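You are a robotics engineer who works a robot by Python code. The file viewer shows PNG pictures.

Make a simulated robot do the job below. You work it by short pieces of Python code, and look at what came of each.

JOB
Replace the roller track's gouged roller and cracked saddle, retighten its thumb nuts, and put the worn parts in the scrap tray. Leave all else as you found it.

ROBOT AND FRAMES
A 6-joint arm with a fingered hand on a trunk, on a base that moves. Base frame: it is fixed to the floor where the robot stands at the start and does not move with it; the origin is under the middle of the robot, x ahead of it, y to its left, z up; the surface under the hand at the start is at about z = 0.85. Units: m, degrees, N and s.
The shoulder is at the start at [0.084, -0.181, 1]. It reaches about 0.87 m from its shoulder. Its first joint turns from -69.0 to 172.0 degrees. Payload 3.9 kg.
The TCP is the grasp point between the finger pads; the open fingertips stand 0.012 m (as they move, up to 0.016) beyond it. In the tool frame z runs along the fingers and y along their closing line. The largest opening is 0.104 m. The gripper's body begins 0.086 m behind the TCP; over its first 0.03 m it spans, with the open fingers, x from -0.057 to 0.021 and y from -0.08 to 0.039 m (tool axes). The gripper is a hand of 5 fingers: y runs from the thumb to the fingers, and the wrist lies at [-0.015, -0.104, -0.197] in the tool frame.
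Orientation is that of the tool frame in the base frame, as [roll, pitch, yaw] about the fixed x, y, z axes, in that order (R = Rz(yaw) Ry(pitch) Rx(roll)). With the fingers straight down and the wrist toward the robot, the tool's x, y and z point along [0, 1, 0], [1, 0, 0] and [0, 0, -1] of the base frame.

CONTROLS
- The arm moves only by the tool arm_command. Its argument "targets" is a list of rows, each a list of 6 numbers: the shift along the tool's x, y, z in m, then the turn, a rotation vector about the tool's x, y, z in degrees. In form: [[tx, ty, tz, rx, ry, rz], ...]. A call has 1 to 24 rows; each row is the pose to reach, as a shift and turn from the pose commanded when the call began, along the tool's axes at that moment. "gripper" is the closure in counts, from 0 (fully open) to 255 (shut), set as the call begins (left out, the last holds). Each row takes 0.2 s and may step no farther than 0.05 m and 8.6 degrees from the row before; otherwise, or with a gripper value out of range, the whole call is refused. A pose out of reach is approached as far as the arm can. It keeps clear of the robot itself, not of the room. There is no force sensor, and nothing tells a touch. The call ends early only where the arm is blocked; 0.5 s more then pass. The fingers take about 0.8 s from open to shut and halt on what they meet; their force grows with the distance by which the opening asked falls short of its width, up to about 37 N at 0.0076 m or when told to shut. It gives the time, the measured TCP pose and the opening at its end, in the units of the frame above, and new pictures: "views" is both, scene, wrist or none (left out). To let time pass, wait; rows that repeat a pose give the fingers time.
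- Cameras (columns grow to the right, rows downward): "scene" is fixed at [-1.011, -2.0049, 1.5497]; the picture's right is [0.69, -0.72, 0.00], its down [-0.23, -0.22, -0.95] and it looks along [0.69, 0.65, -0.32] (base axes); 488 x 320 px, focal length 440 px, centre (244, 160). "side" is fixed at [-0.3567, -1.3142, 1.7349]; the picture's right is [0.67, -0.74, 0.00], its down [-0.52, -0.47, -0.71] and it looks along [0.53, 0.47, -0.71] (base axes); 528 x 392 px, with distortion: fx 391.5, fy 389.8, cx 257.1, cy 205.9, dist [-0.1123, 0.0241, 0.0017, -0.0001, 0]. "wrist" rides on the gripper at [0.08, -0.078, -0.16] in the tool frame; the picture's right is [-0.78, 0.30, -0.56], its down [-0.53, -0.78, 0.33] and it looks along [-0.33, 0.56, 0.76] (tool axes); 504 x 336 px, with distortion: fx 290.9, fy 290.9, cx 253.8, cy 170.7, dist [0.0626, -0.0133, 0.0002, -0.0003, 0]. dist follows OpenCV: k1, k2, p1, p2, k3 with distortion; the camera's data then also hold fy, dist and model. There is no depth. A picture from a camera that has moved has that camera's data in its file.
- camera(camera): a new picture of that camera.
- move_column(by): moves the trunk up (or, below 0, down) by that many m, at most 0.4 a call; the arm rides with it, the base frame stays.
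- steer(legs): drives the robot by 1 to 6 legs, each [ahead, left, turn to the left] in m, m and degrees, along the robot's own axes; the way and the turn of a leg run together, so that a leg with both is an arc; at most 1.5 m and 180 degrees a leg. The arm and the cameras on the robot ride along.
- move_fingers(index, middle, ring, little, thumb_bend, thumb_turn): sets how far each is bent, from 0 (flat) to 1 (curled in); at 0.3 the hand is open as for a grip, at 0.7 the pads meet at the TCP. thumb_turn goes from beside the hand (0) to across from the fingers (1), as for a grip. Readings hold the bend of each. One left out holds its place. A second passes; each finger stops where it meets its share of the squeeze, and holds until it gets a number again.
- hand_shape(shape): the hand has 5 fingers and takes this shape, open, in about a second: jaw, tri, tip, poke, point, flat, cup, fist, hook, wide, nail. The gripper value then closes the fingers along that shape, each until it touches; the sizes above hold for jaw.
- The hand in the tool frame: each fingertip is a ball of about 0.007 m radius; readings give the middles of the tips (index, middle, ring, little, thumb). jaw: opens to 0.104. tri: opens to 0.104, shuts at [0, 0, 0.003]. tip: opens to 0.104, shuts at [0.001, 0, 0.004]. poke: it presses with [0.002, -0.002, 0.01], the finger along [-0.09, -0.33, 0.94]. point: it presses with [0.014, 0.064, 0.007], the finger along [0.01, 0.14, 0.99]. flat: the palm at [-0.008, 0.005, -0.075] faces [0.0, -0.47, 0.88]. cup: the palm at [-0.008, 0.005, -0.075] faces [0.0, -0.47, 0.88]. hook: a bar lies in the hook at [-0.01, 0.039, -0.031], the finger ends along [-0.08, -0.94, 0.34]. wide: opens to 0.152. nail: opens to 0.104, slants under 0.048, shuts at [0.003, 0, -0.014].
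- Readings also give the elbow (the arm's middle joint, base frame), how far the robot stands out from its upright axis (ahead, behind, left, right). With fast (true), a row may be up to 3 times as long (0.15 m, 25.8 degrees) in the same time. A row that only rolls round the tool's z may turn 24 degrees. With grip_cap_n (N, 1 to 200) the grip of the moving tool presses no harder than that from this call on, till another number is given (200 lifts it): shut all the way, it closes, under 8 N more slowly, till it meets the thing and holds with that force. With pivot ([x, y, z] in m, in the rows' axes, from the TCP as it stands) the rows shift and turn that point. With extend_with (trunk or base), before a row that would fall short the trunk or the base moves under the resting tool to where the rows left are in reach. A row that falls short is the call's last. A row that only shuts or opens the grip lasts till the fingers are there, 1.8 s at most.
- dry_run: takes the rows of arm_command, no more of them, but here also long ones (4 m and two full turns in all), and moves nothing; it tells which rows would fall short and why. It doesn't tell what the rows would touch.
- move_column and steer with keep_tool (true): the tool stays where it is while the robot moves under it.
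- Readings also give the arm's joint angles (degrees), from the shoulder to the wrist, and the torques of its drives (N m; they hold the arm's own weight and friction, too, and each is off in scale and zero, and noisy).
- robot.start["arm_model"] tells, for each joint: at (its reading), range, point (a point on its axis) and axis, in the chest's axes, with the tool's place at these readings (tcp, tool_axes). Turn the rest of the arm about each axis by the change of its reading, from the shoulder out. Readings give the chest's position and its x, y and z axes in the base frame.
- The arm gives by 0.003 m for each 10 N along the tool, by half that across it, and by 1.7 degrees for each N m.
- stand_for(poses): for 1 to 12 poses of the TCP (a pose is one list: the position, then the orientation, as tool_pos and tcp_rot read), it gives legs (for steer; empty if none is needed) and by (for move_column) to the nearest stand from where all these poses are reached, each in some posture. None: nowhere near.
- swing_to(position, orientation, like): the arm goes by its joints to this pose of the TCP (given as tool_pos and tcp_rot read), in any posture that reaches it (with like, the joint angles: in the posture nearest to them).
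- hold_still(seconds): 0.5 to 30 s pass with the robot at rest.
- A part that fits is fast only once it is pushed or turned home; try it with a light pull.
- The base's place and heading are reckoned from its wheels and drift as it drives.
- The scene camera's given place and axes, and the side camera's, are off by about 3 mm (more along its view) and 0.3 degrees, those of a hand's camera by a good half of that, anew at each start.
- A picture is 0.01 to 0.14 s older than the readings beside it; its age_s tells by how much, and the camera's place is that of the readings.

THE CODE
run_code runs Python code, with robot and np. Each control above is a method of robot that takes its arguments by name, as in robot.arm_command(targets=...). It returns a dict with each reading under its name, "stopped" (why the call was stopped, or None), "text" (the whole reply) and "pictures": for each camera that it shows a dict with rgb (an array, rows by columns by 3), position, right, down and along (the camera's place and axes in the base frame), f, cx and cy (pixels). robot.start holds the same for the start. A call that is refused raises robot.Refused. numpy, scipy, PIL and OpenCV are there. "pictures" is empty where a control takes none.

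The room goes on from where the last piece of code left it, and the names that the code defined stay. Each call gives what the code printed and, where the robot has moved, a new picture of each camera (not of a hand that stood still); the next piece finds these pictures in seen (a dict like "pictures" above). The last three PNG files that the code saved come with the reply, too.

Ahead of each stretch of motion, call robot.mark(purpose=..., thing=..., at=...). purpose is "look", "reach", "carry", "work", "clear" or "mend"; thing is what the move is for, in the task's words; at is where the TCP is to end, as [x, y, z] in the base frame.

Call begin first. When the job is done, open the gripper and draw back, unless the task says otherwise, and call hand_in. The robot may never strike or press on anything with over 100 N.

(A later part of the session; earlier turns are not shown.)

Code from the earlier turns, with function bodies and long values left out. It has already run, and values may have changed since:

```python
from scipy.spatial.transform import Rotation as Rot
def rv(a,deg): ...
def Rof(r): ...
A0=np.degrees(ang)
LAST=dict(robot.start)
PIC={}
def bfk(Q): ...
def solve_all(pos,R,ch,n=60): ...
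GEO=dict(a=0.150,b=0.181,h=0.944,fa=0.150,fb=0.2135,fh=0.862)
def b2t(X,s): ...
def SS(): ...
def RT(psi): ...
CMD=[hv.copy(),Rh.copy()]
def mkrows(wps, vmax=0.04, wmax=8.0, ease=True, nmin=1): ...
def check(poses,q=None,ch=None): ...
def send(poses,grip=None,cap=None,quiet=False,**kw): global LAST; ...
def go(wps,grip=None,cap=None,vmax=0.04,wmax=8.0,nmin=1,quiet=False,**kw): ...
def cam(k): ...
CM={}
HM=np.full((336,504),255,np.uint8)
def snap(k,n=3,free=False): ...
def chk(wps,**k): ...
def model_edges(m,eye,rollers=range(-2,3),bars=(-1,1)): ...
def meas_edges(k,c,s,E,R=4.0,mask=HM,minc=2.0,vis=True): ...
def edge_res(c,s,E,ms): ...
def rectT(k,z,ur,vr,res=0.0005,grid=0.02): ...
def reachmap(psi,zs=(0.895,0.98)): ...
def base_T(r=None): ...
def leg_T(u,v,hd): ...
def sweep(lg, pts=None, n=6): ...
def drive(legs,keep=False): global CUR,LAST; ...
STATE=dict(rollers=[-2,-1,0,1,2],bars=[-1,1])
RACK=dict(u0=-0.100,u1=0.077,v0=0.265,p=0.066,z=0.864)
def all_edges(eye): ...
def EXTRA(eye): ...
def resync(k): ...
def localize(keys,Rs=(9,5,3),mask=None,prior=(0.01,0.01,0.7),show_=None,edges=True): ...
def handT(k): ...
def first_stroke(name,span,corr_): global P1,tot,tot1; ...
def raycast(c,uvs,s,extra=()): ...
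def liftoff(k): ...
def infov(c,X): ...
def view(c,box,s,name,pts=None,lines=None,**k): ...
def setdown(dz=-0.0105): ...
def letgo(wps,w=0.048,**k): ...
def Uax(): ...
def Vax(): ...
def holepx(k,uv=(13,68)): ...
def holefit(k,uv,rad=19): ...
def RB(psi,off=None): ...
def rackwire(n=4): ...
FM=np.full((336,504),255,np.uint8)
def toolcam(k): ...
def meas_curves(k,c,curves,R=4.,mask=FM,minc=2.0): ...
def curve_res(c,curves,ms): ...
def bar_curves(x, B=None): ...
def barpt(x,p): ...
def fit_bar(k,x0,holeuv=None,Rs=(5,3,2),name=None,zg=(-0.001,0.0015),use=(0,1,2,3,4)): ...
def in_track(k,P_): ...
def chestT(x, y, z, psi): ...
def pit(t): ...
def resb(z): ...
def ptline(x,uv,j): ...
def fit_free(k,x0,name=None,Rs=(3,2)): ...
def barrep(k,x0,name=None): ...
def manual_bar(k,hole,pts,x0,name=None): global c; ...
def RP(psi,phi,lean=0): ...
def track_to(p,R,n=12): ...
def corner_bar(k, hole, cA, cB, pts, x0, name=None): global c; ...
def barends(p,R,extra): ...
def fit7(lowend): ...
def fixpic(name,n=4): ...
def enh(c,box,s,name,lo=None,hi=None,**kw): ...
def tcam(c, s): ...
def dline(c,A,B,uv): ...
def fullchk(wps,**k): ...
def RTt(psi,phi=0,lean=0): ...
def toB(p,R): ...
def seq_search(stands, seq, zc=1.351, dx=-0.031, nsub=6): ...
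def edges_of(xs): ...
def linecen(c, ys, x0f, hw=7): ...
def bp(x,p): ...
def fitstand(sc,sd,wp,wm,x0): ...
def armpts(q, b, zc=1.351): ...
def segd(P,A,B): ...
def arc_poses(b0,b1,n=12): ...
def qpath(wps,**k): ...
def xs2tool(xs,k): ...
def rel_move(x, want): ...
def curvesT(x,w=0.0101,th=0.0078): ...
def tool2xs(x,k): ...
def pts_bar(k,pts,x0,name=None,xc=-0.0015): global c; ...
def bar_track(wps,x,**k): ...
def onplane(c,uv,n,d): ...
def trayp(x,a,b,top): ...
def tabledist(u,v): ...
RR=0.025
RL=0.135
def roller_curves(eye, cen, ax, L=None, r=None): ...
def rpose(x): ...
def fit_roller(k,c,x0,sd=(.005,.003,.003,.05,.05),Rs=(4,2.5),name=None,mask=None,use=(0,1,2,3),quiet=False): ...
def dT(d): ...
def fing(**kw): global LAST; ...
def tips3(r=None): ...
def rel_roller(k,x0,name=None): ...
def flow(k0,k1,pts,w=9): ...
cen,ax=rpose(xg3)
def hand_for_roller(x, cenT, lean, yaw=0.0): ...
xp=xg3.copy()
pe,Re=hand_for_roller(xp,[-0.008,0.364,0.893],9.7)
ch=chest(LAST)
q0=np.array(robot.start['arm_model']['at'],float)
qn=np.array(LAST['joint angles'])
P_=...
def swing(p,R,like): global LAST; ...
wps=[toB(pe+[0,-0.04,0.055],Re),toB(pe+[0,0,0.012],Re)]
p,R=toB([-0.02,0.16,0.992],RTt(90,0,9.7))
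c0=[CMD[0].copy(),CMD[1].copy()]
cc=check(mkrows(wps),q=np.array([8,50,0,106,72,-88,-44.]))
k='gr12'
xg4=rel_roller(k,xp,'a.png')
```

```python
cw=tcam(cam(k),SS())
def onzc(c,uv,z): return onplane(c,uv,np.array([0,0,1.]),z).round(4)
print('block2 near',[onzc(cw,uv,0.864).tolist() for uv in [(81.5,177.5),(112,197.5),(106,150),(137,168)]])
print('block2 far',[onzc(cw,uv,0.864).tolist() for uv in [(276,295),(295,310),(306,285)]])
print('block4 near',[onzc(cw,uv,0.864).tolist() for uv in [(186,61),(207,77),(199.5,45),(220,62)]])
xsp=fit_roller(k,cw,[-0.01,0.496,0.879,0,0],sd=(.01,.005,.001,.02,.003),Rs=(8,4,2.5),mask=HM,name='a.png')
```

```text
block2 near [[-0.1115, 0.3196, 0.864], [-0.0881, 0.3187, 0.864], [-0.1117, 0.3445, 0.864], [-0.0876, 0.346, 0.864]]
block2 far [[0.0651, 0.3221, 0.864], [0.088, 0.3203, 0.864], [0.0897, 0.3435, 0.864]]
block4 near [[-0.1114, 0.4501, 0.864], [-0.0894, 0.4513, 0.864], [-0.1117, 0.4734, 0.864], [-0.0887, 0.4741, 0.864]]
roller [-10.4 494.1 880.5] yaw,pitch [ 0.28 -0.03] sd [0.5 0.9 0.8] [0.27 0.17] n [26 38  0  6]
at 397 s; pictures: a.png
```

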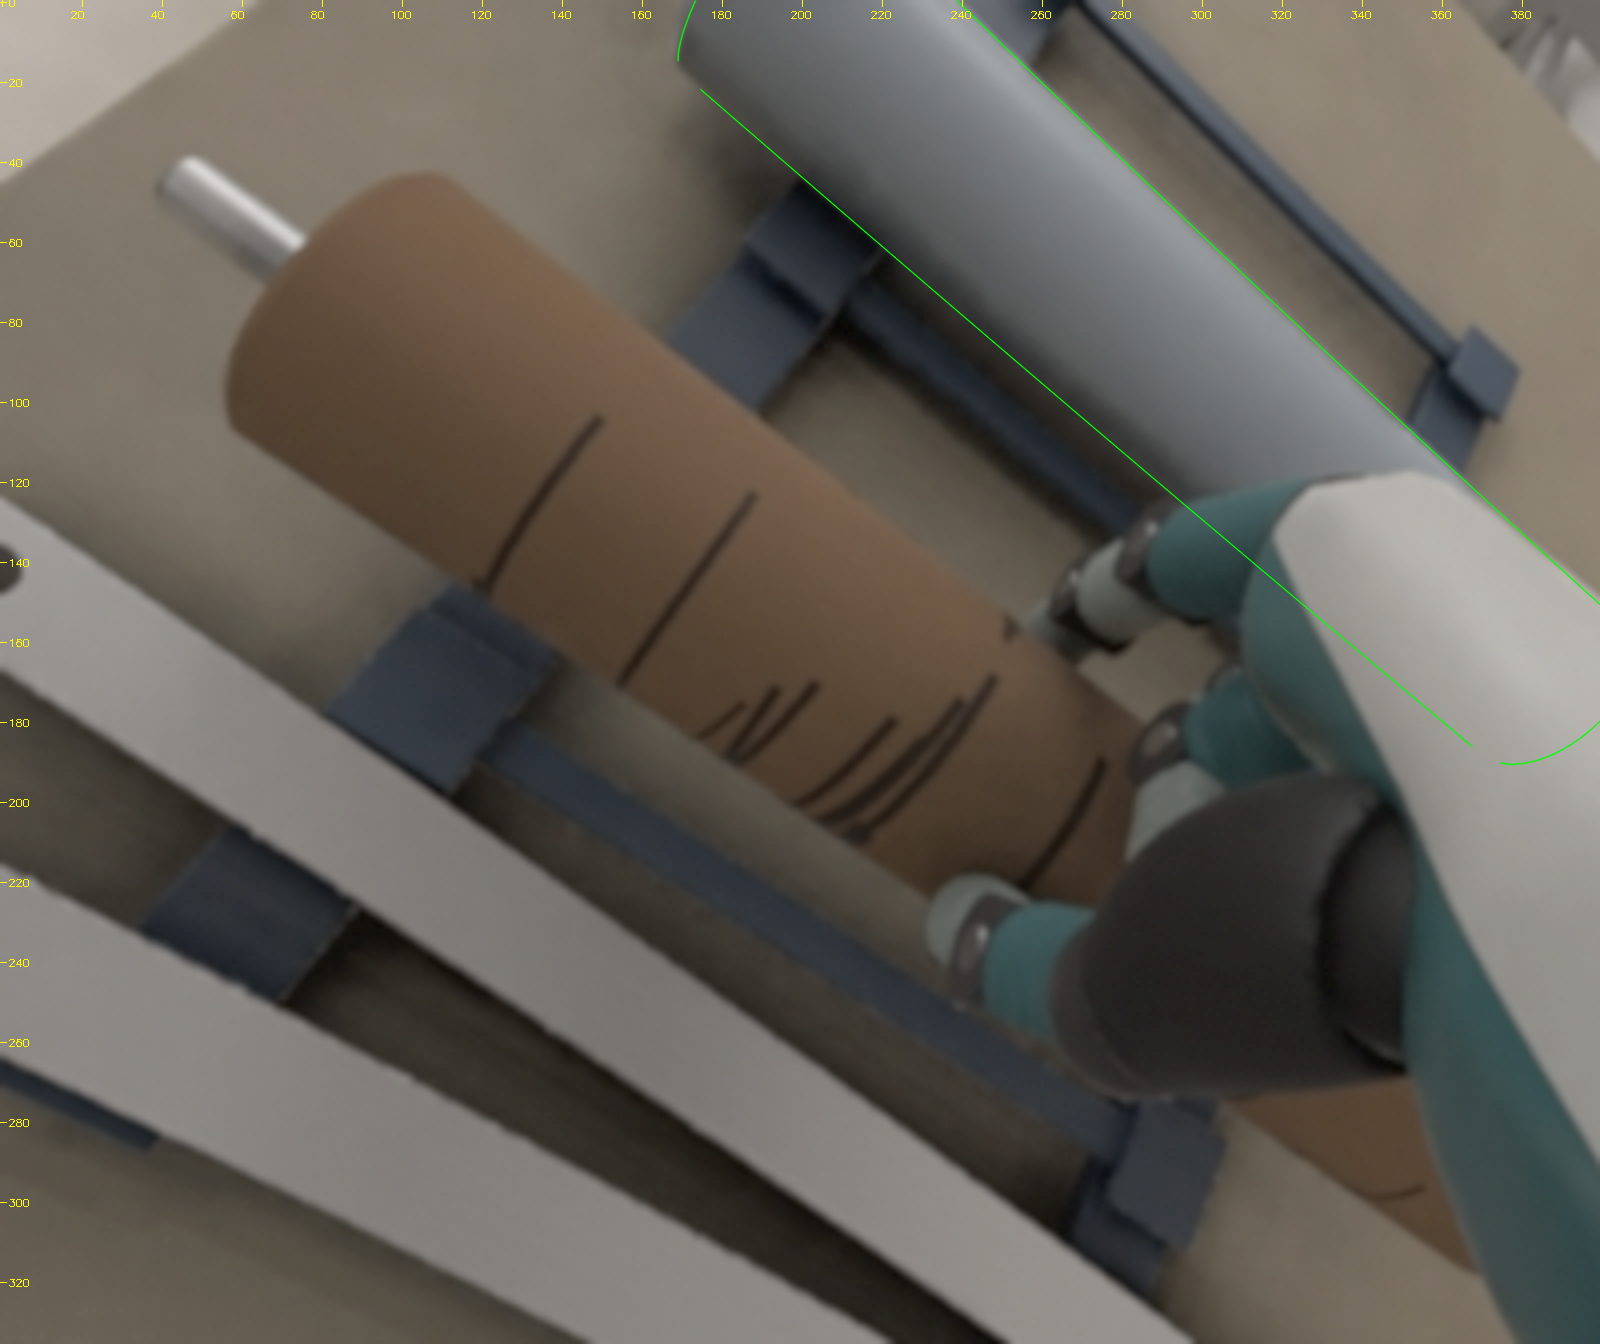

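```python
ph,Rh=handT(k);pe,Re=hand_for_roller(xg4,[-0.008,0.365,0.8795],9.7)
def to_cmd(k,pT,RT_):
    # commanded pose that brings the real hand (as seen in picture k) to this track pose
    ph,Rh=handT(k);Rz=rv([0,0,1],A0+SS()[2]);return CM[k][0]+Rz@(np.array(pT)-ph),Rz@RT_@Rh.T@Rz.T@CM[k][1]
p,R=to_cmd(k,pe,Re);send([(p+[0,0,0.018],R),(p+[0,0,0.008],R),(p+[0,0,0.002],R),(p,R)]);print(LAST['joint torques'])
robot.mark(purpose='clear',thing='gouged roller',at=(p+[0,0,0.06]).tolist())
fing(index=0.28,ring=0.29,thumb_bend=0.64);print(tips3())
k='gr13';snap(k,2);cw=tcam(cam(k),SS());xgr=fit_roller(k,cw,[-0.008,0.365,0.879,0,0],sd=(.01,.005,.001,.02,.003),Rs=(6,4,2.5),mask=FM,name='a.png')
for psi in (90,):
    print(track_to(*toB([-0.0104,0.496,0.95],RTt(psi))),track_to(*toB([-0.0104,0.496,0.88],RTt(psi))))
```

```text
t 398.2 stop None dp mm [1.2 1.2 3.5] dr [-0.1 -0.3 -0.3] w 0.0437 at [-0.0056  0.3434  0.8945]
[15.4, 2.17, -0.08, 5.38, 0.0, 0.53, -0.05]
t 399.7 None bend [0.31, 0.97, 0.28, 0.96, 0.65, 1.0] tips [[5.5, 58.1, 2.9], [-10.0, -9.2, -53.6], [-2.9, -15.8, 2.5]] w 0.0595 dp [ 1.6  0.  -0.8]
[[ 0.0055  0.0581  0.0029]
 [-0.0281  0.0636 -0.0004]
 [-0.0029 -0.0158  0.0025]]
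roller [ -7.  364.5 880.4] yaw,pitch [ 0.43 -0.01] sd [0.3 0.2 0.6] [0.09 0.16] n [48 29  0 24]
{'margin': 18.2, 'elbow': -0.052, 'err': 0.0, 'q': [37.0, -5.0, 72.0, 27.0, -88.0, -53.0]} {'margin': 18.7, 'elbow': -0.054, 'err': 0.0, 'q': [36.0, -4.0, 61.0, 28.0, -77.0, -59.0]}
at 400 s; pictures: scene, wrist, side, a.png
```

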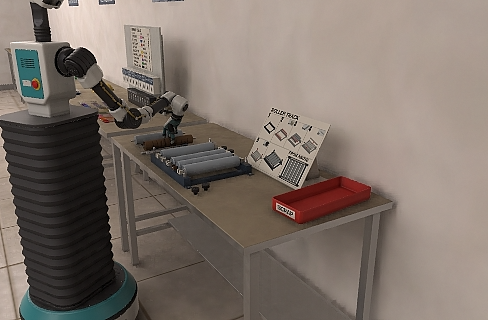

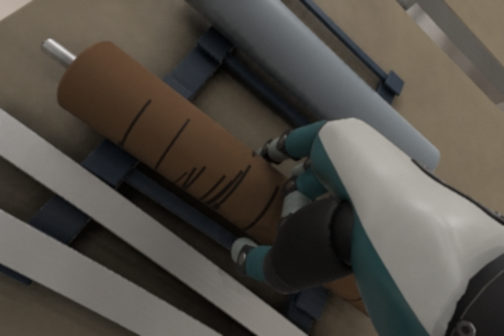

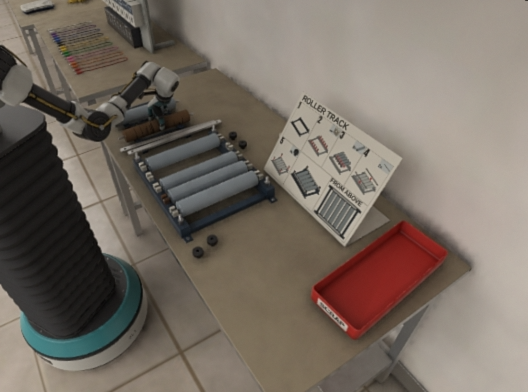

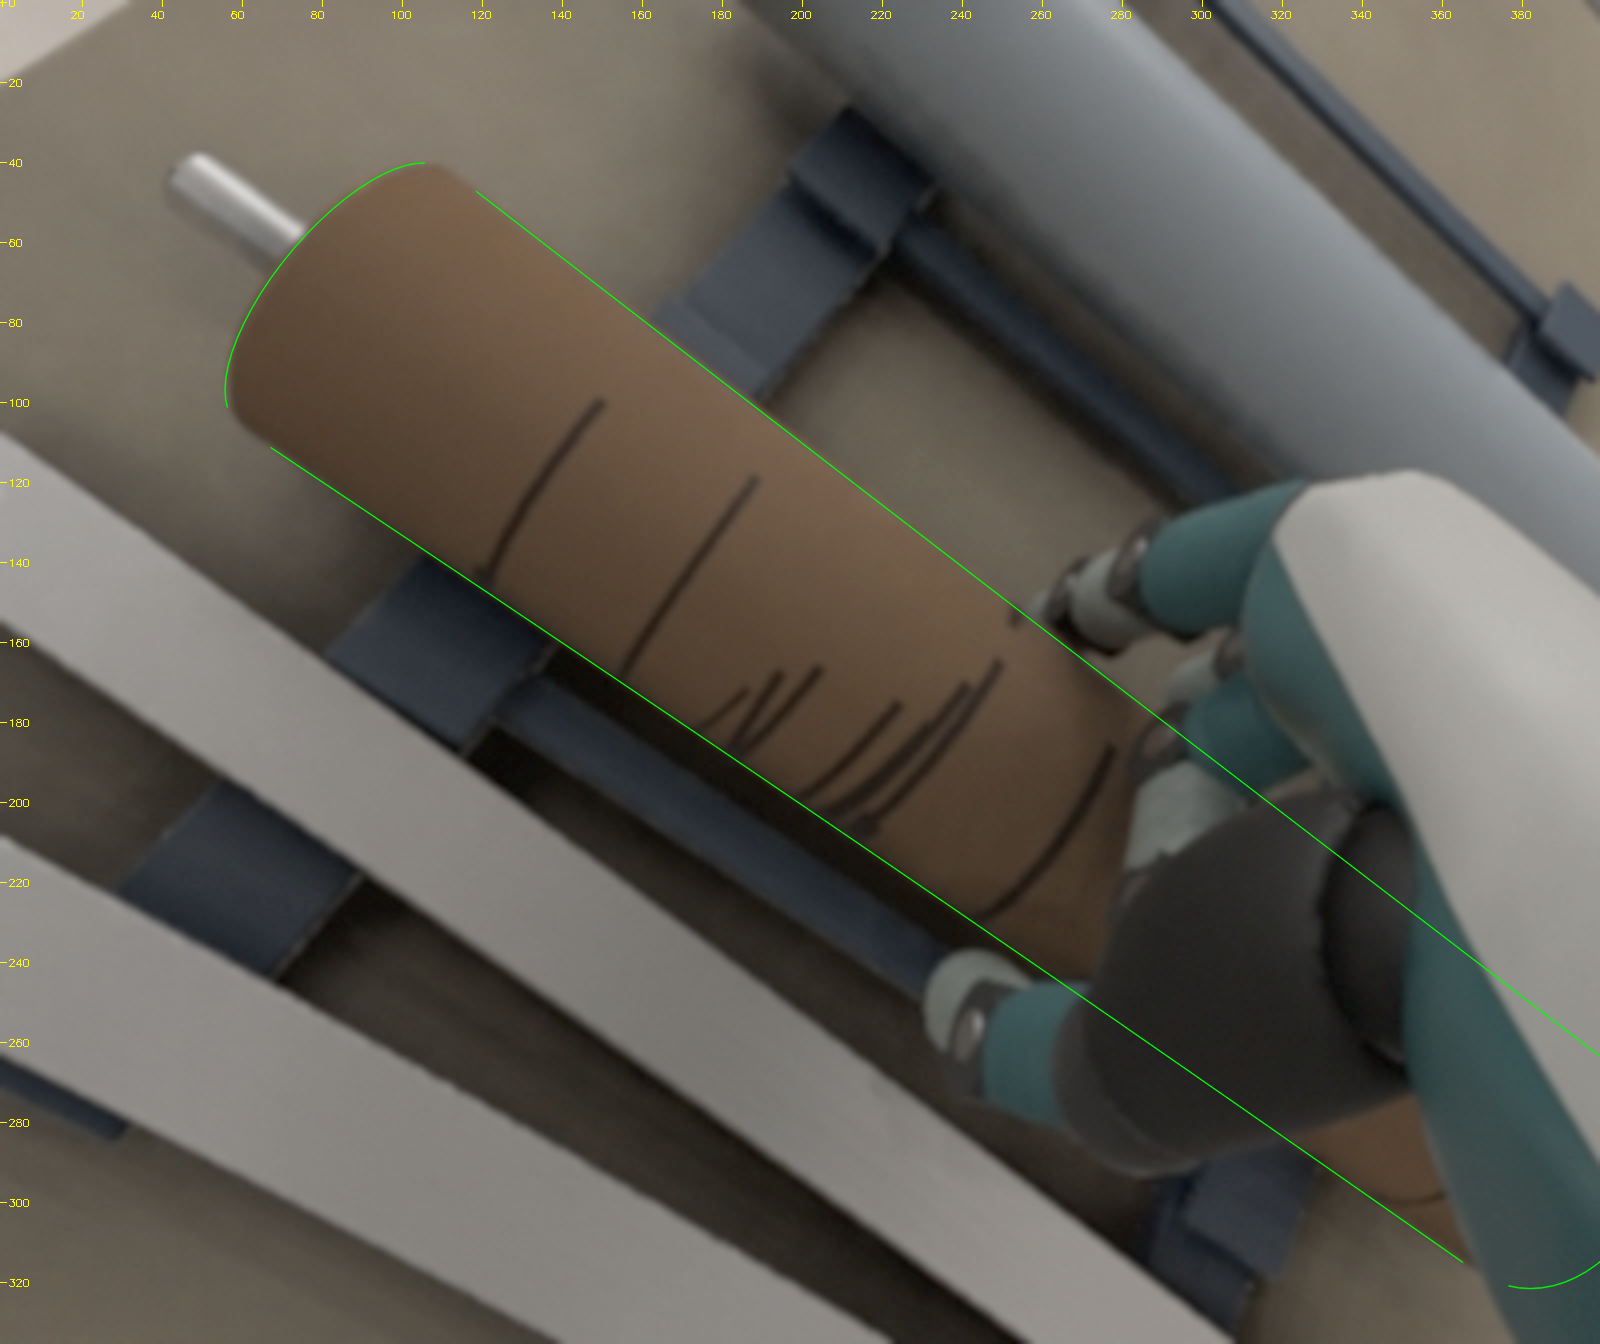

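```python
print(list(PIC.keys())[-12:])
sd_=fixpic('side');sc_=fixpic('scene');wr_=robot.camera(camera='wrist')['pictures']['wrist']
view(sd_,(0,0,528,392),2,'a_side.png');view(wr_,(0,0,504,336),2,'a_wrist.png');view(sc_,(0,0,488,320),2,'a_scene.png')
print(GEO,RACK)
```

```text
['gr2', 'gr3', 'gr4', 'gr5', 'gr6', 'gr7', 'gr8', 'gr9', 'gr10', 'gr11', 'gr12', 'gr13']
{'a': np.float64(0.15229292526511726), 'b': np.float64(0.17792556849139984), 'h': np.float64(0.9374911007884402), 'fa': np.float64(0.15219113137536855), 'fb': np.float64(0.21242725773409876), 'fh': np.float64(0.8530663791511321)} {'u0': -0.1, 'u1': 0.077, 'v0': 0.265, 'p': 0.066, 'z': 0.864}
at 400 s; pictures: a_side.png, a_wrist.png, a_scene.png
```

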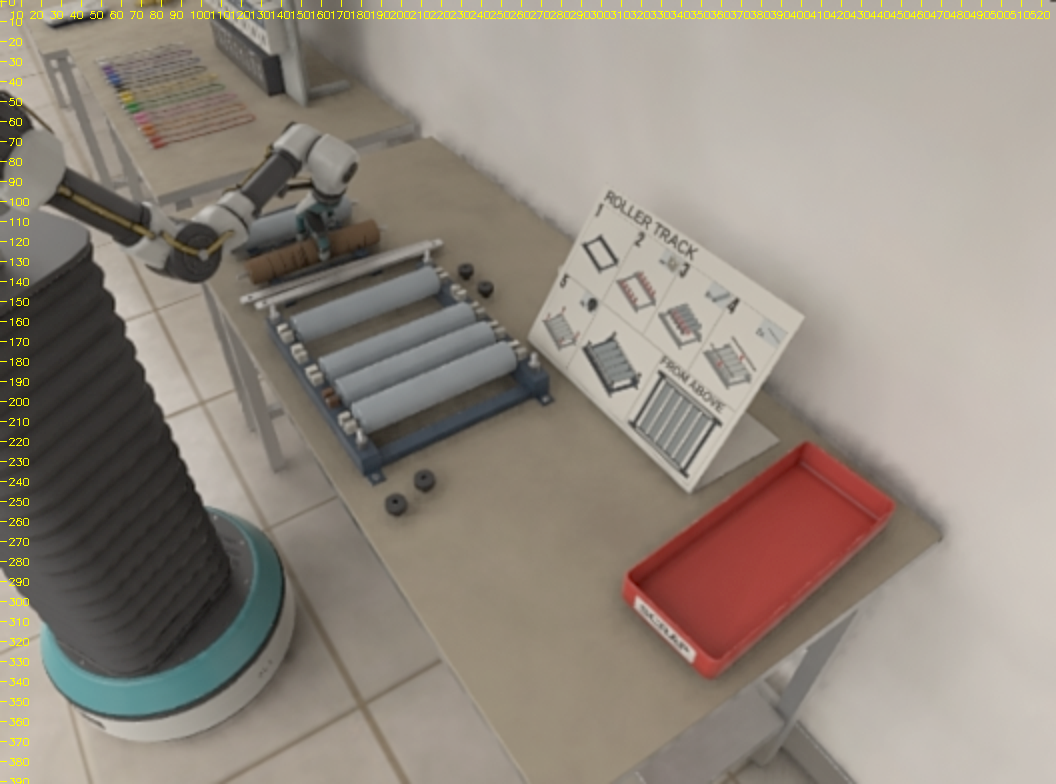

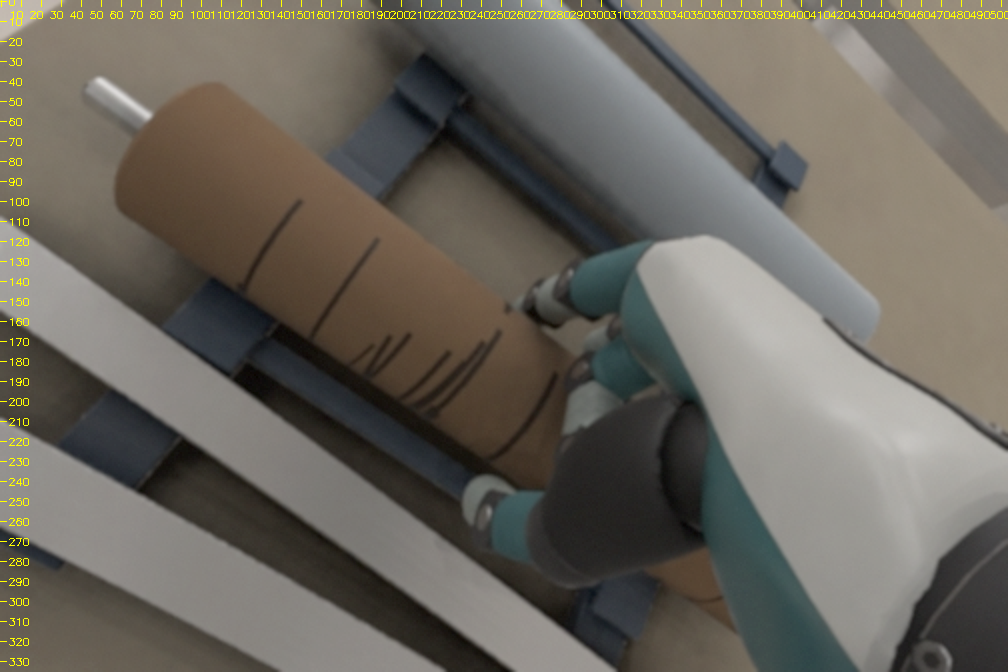

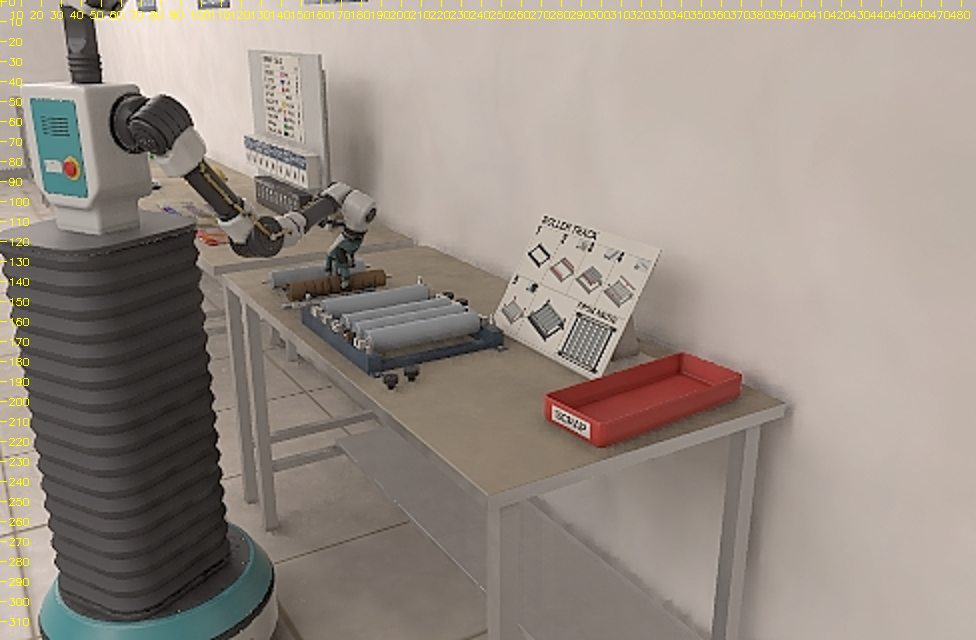

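```python
STATE['rollers']=[-2,-1,0,2];print(STATE, b2t(CMD[0],SS()), handT('gr13')[0], xgr)
XS=np.array([-0.0104,0.495,0.880])
p1=CMD[0]+[0,0,0.05]
pH,RH=toB(XS+[-0.003,-0.0213,0.055],RTt(90,0,9.7))
wps=[(p1,CMD[1].copy()),(p1*0.5+pH*0.5+[0,0,0.012],RH),(pH,RH)]
print(chk(wps,vmax=0.03), check(mkrows(wps+[(pH-[0,0,0.052],RH)])))
print(np.round(qpath(wps+[(pH-[0,0,0.052],RH)])[-1]))
```

```text
{'rollers': [-2, -1, 0, 2], 'bars': [], 'rack': [(0.496, 0.878)]} [-0.0064  0.3419  0.891 ] [-0.0048  0.3417  0.8912] [-0.007   0.3645  0.8804  0.0076 -0.0001]
{'margin': 12.6, 'elbow': -0.043, 'err': 0.0, 'q': [38.0, -7.0, 69.0, 17.0, -91.0, -53.0]} {'margin': 12.2, 'elbow': -0.044, 'err': 0.0, 'q': [37.0, -6.0, 60.0, 18.0, -82.0, -56.0]}
[ 37.  -6.   0.  60.  18. -82. -56.]
at 400 s; pictures: none, as the robot has not moved
```

```python
robot.mark(purpose='reach',thing='spare roller',at=[float(a) for a in pH-[0,0,0.051]])
go(wps,vmax=0.03)
snap('sp0',free=True)
c=tcam(cam('sp0'),SS())
xs=fit_roller('sp0',c,np.r_[XS,0,0],name='sp0.png')
xg2=fit_roller('sp0',c,xgr)
print(handT('sp0'))
```

```text
t 401.9 stop None dp mm [ 1.1  0.2 -0.1] dr [-0.1  0.2  0.1] w 0.0624 at [-0.0123  0.4742  0.9349]
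roller [-10.8 493.9 883.3] yaw,pitch [ 0.34 -0.88] sd [0.2 0.2 0.4] [0.1  0.28] n [40 32 10 20]
roller [ -7.  364.5 880.4] yaw,pitch [0.35 0.  ] sd [5.  0.5 3. ] [0.47 2.83] n [ 0 24  0  0]
(array([-0.0123,  0.4742,  0.9344]), array([[-1.    , -0.002 , -0.0024],
       [-0.0016,  0.9854, -0.1704],
       [ 0.0027, -0.1704, -0.9854]]))
at 402 s; pictures: scene, wrist, side, sp0.png
```

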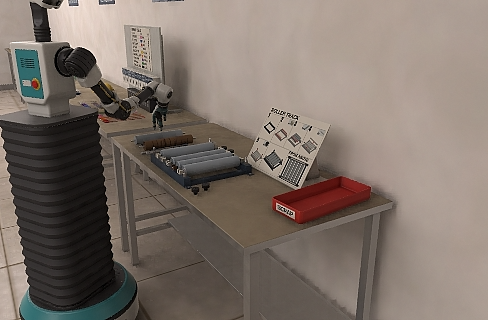

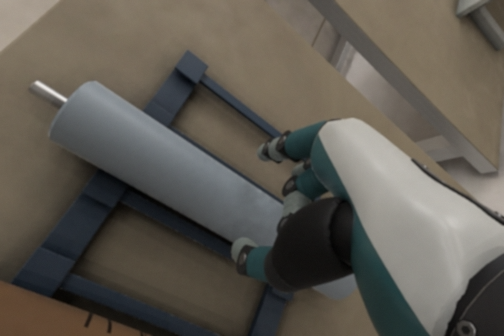

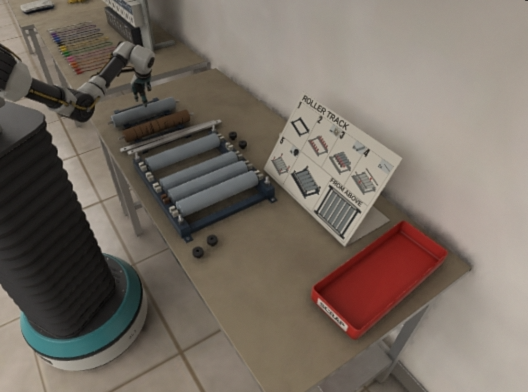

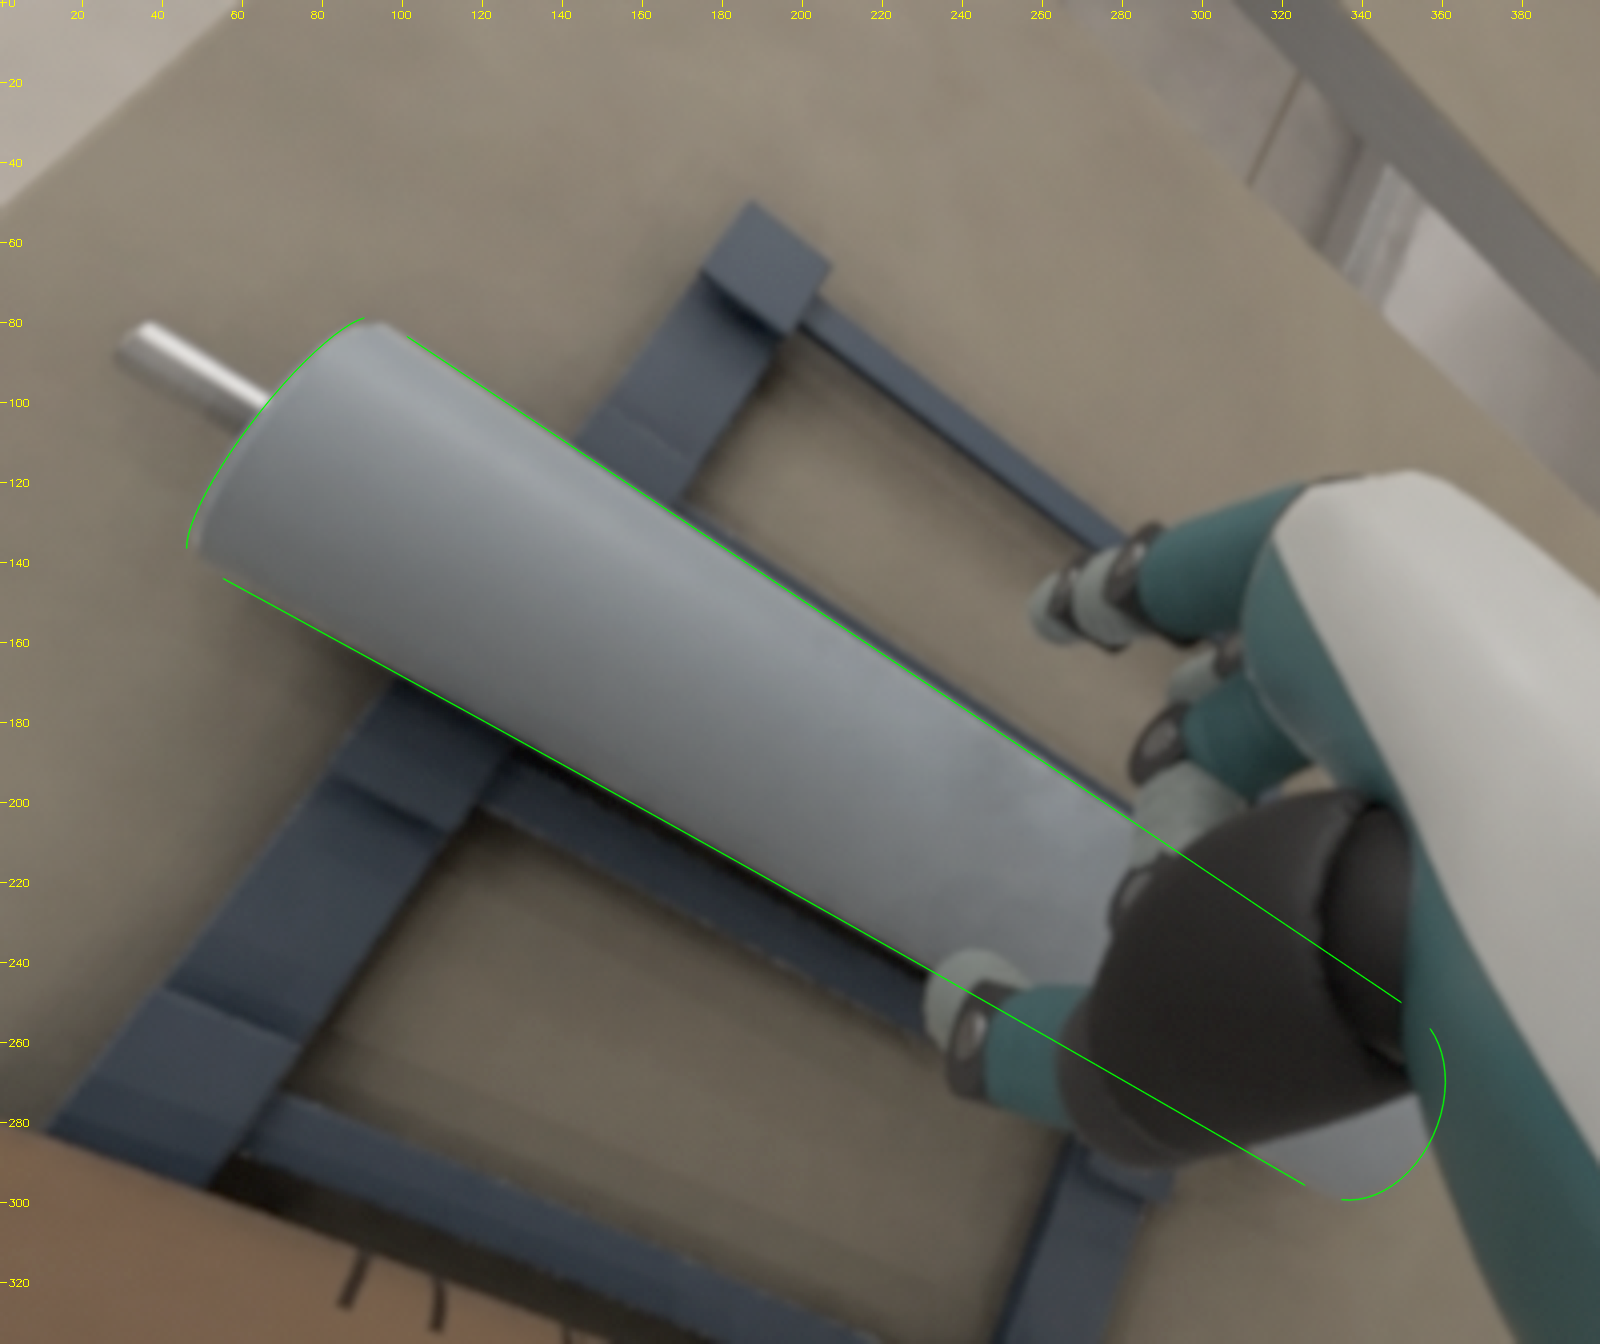

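```python
print(RL,RR)
xs=fit_roller('sp0',c,np.r_[XS,0,0],sd=(.005,.003,.00005,.05,.0005),name='sp0.png')
print(LAST['bend'],LAST['fingertips'],LAST['grip_width'])
```

```text
0.135 0.025
roller [-10.1 494.5 880. ] yaw,pitch [ 0.01 -0.  ] sd [0.2 0.1 0. ] [0.09 0.03] n [41 32 11 11]
[0.28, 0.97, 0.28, 0.96, 0.45, 1.0] [[0.0061, 0.0599, 0.001], [-0.01, -0.0092, -0.0536], [-0.0281, 0.0636, -0.0004], [-0.0365, -0.0087, -0.0621], [-0.0029, -0.0158, 0.0025]] 0.0624
at 402 s; pictures: sp0.png
```

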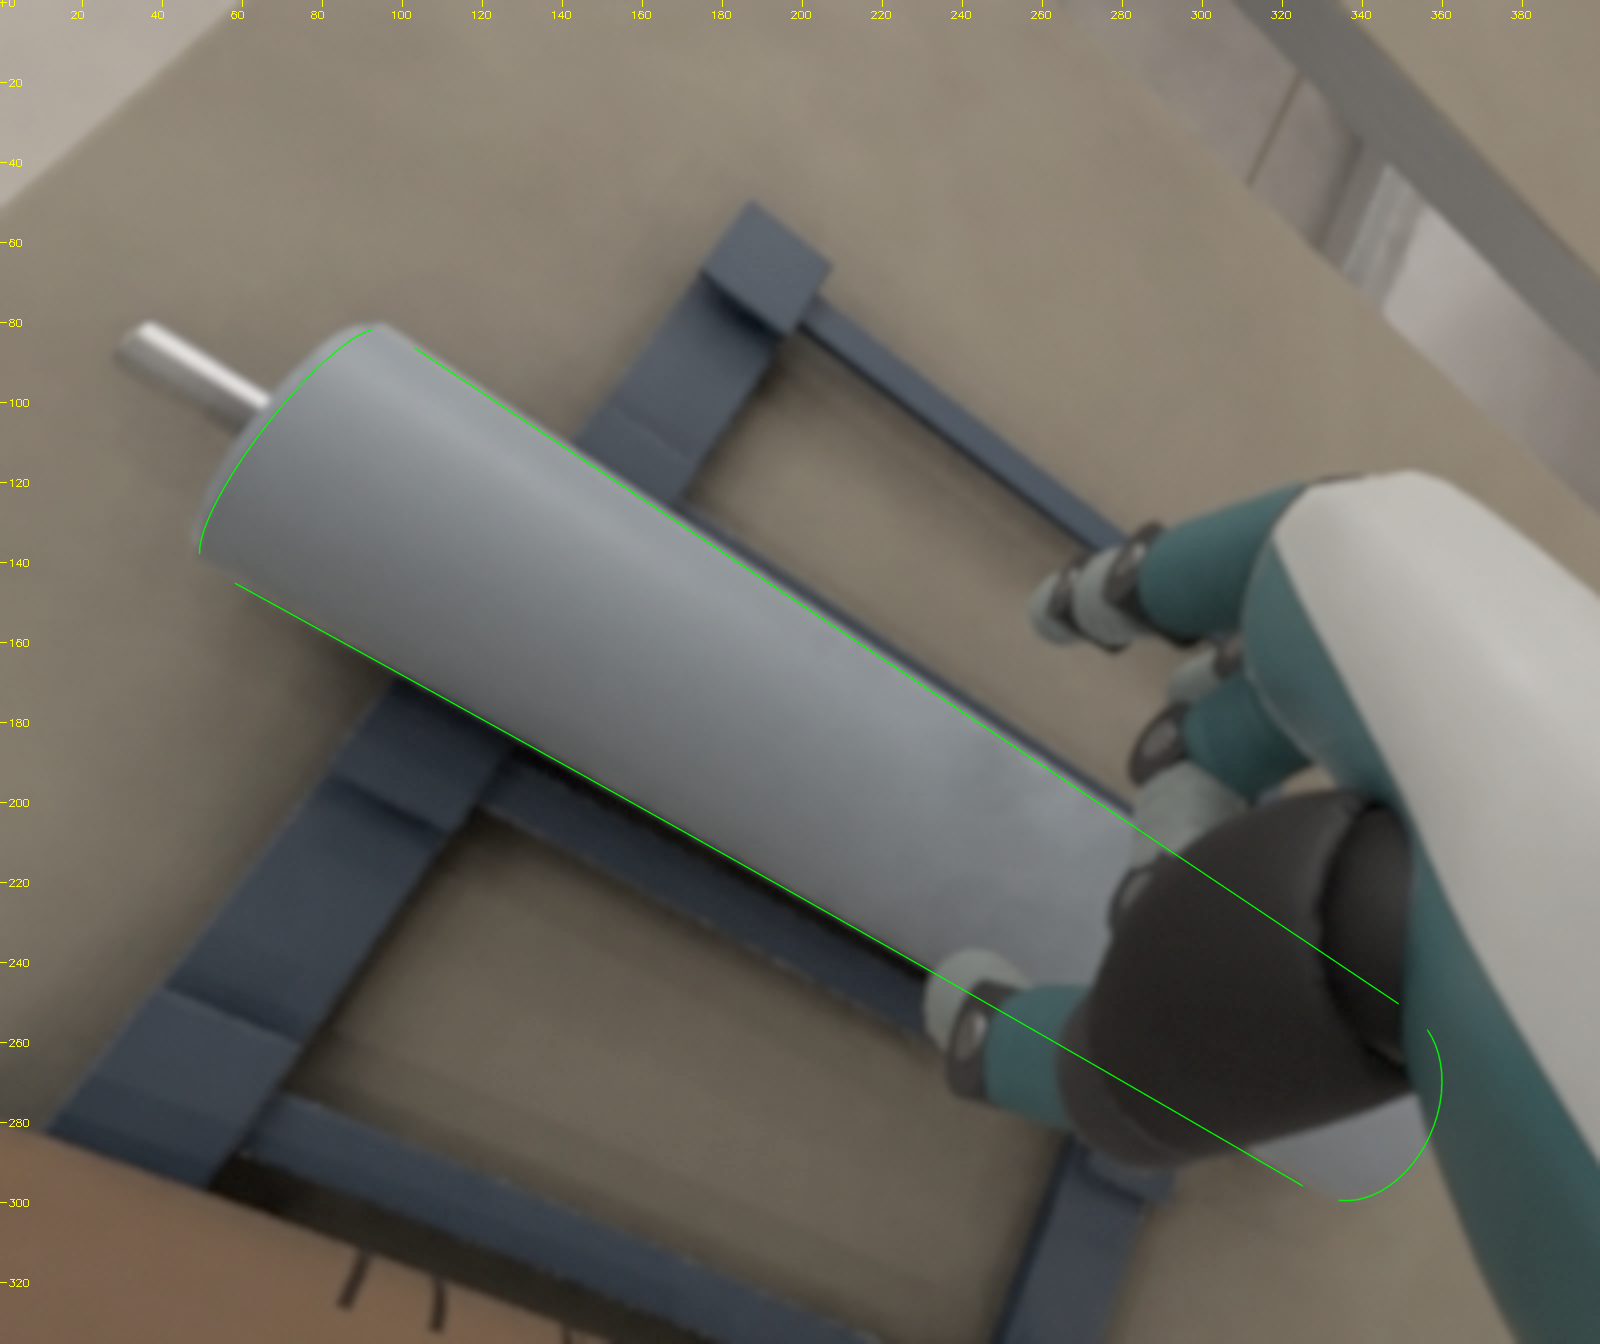

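```python
cen=np.array([-0.0106,0.4943,0.8807]);Rg=RTt(90.1,0,9.7)
pT=cen-Rg@np.array([-0.003,0.0222,0.0005]);print(pT)
p,R=to_cmd('sp0',pT,Rg)
go([(p+[0,0,0.02],R),(p,R)],vmax=0.02)
snap('sp1',free=True)
xr=rel_roller('sp1',np.array([-0.003,0.0222,0.0005,0,0]),name='sp1.png');print(LAST['bend'],LAST['fingertips'])
```

```text
[-0.0136  0.4725  0.8849]
t 403.1 stop None dp mm [-0.1  1.1  2.4] dr [-0.  -0.4  0. ] w 0.0624 at [-0.015   0.473   0.8879]
roller [-2.9 21.8  0.8] yaw,pitch [ 0.13 -0.07] sd [0.2 0.5 0.9] [0.3  0.59] n [28 43 19  0]
  tips vs axis [[0.0381, 0.0002], [0.0418, -0.0012], [-0.0376, 0.0017]] world ends [[-0.1633, 0.4939, 0.8822], [0.1407, 0.4936, 0.8839]]
[0.28, 0.97, 0.28, 0.96, 0.45, 1.0] [[0.0061, 0.0599, 0.001], [-0.009, -0.0102, -0.0527], [-0.0281, 0.0636, -0.0004], [-0.0365, -0.0087, -0.0621], [-0.0029, -0.0158, 0.0025]]
at 403 s; pictures: scene, wrist, side, sp1.png
```

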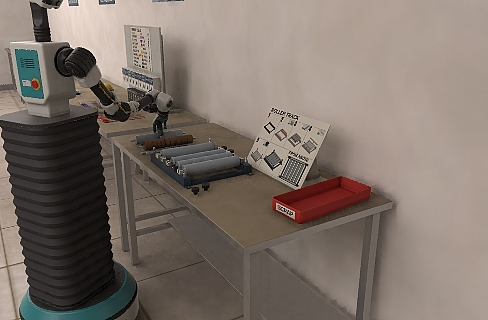

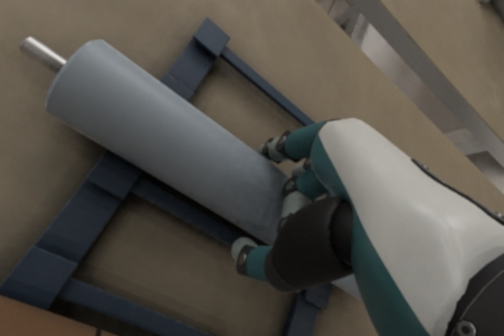

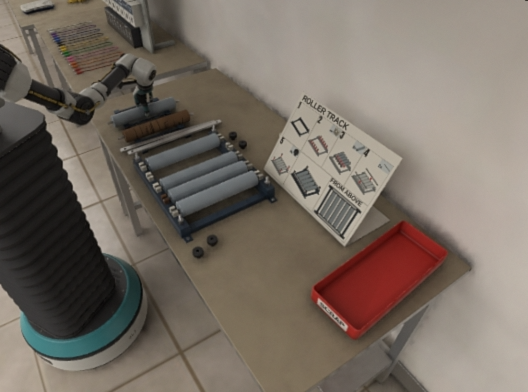

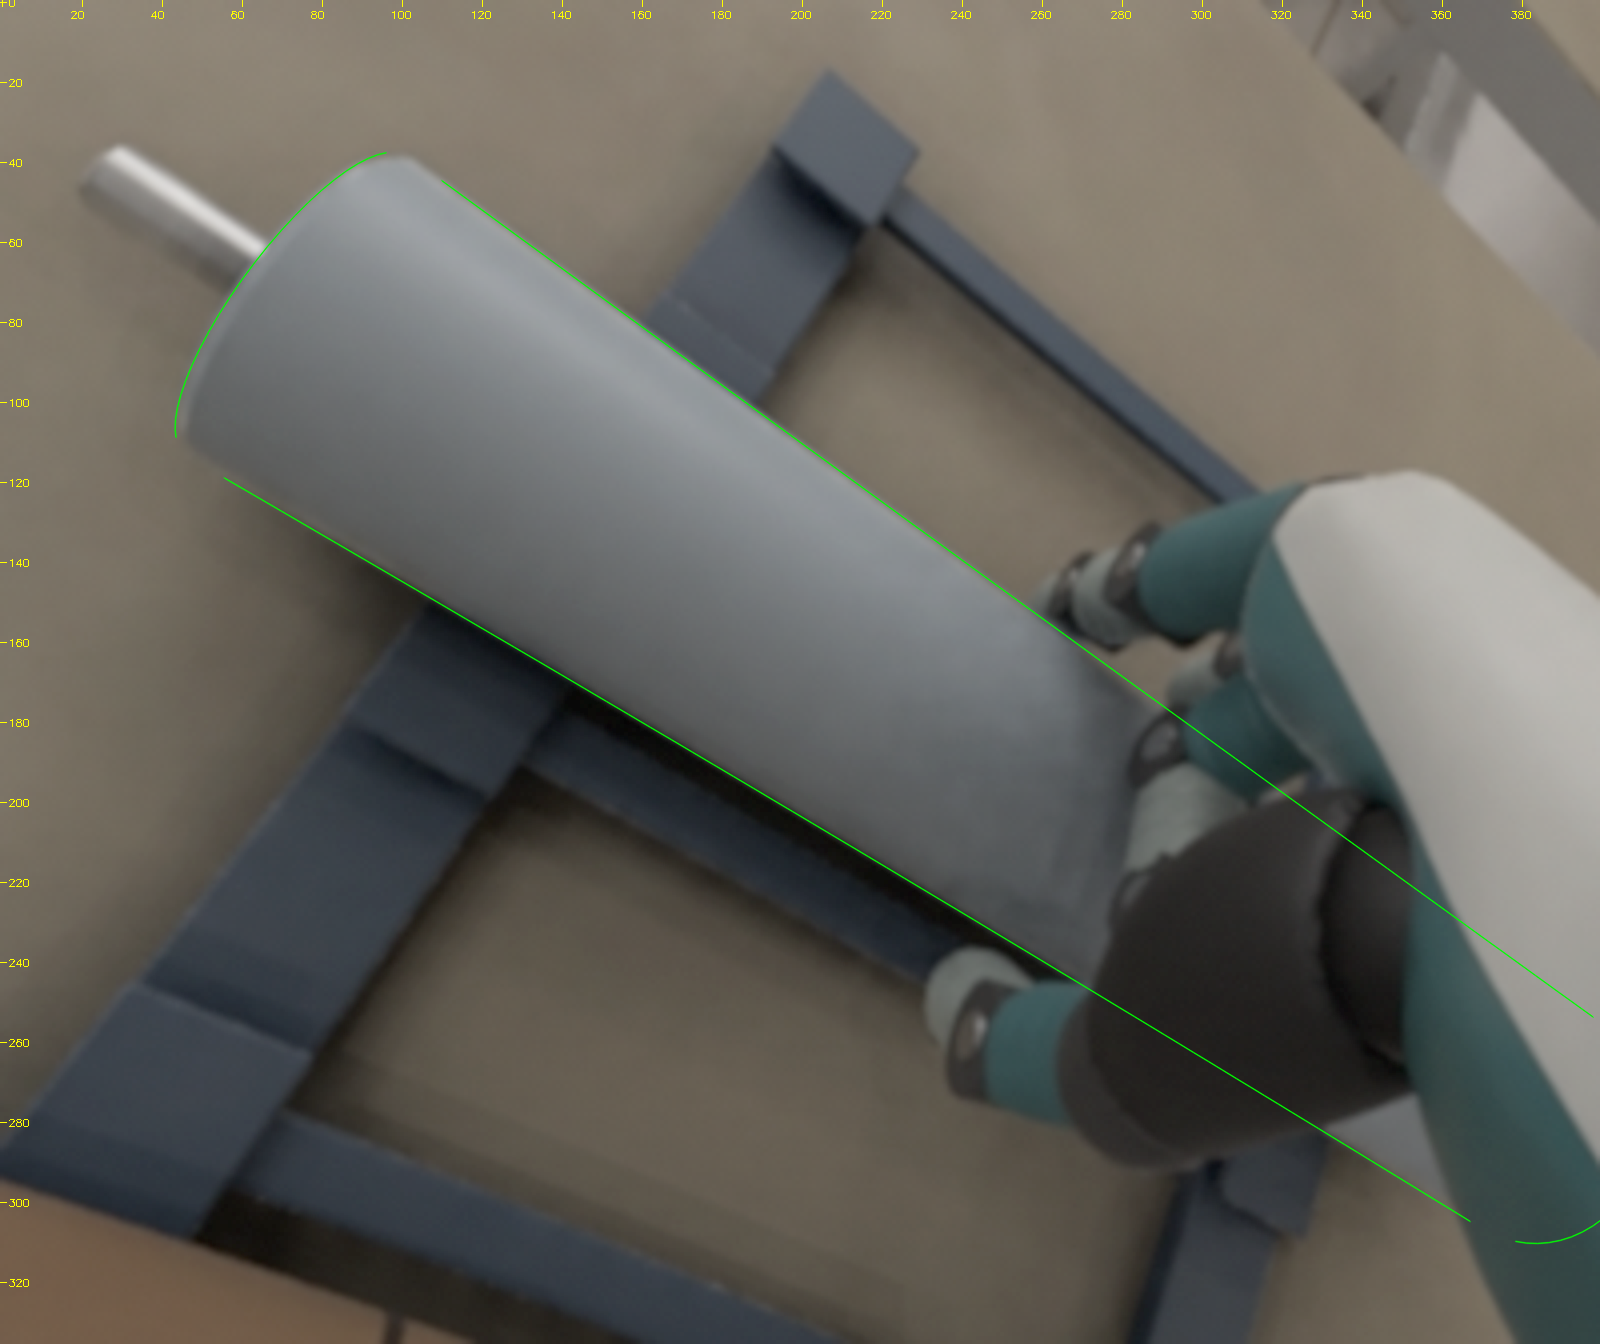

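```python
fing(index=0.40,ring=0.365,middle=1.0,thumb_bend=0.76)
snap('sp2',free=False)
xr=rel_roller('sp2',xr,name='sp2.png');print(LAST['bend'],LAST['fingertips'])
```

```text
t 404.4 None bend [0.29, 1.0, 0.32, 0.96, 0.79, 1.0] tips [[7.0, 61.1, 2.0], [-9.8, -6.9, -60.1], [-1.5, -0.2, 1.3]] w 0.0469 dp [ 0.8 -1.5  3.5]
roller [-3.3 21.   1.8] yaw,pitch [-0.63 -4.41] sd [0.9 1.3 2.8] [0.49 1.01] n [ 0 13 12  0]
  tips vs axis [[0.0402, 0.001], [0.0371, -0.0048], [-0.0211, -0.0003]] world ends [[-0.1612, 0.4906, 0.8941], [0.142, 0.4916, 0.8731]]
[0.29, 1.0, 0.32, 0.96, 0.79, 1.0] [[0.007, 0.0611, 0.002], [-0.0098, -0.0069, -0.0601], [-0.0279, 0.0583, -0.0011], [-0.0365, -0.0087, -0.0621], [-0.0015, -0.0002, 0.0013]]
at 404 s; pictures: scene, wrist, side, sp2.png
```

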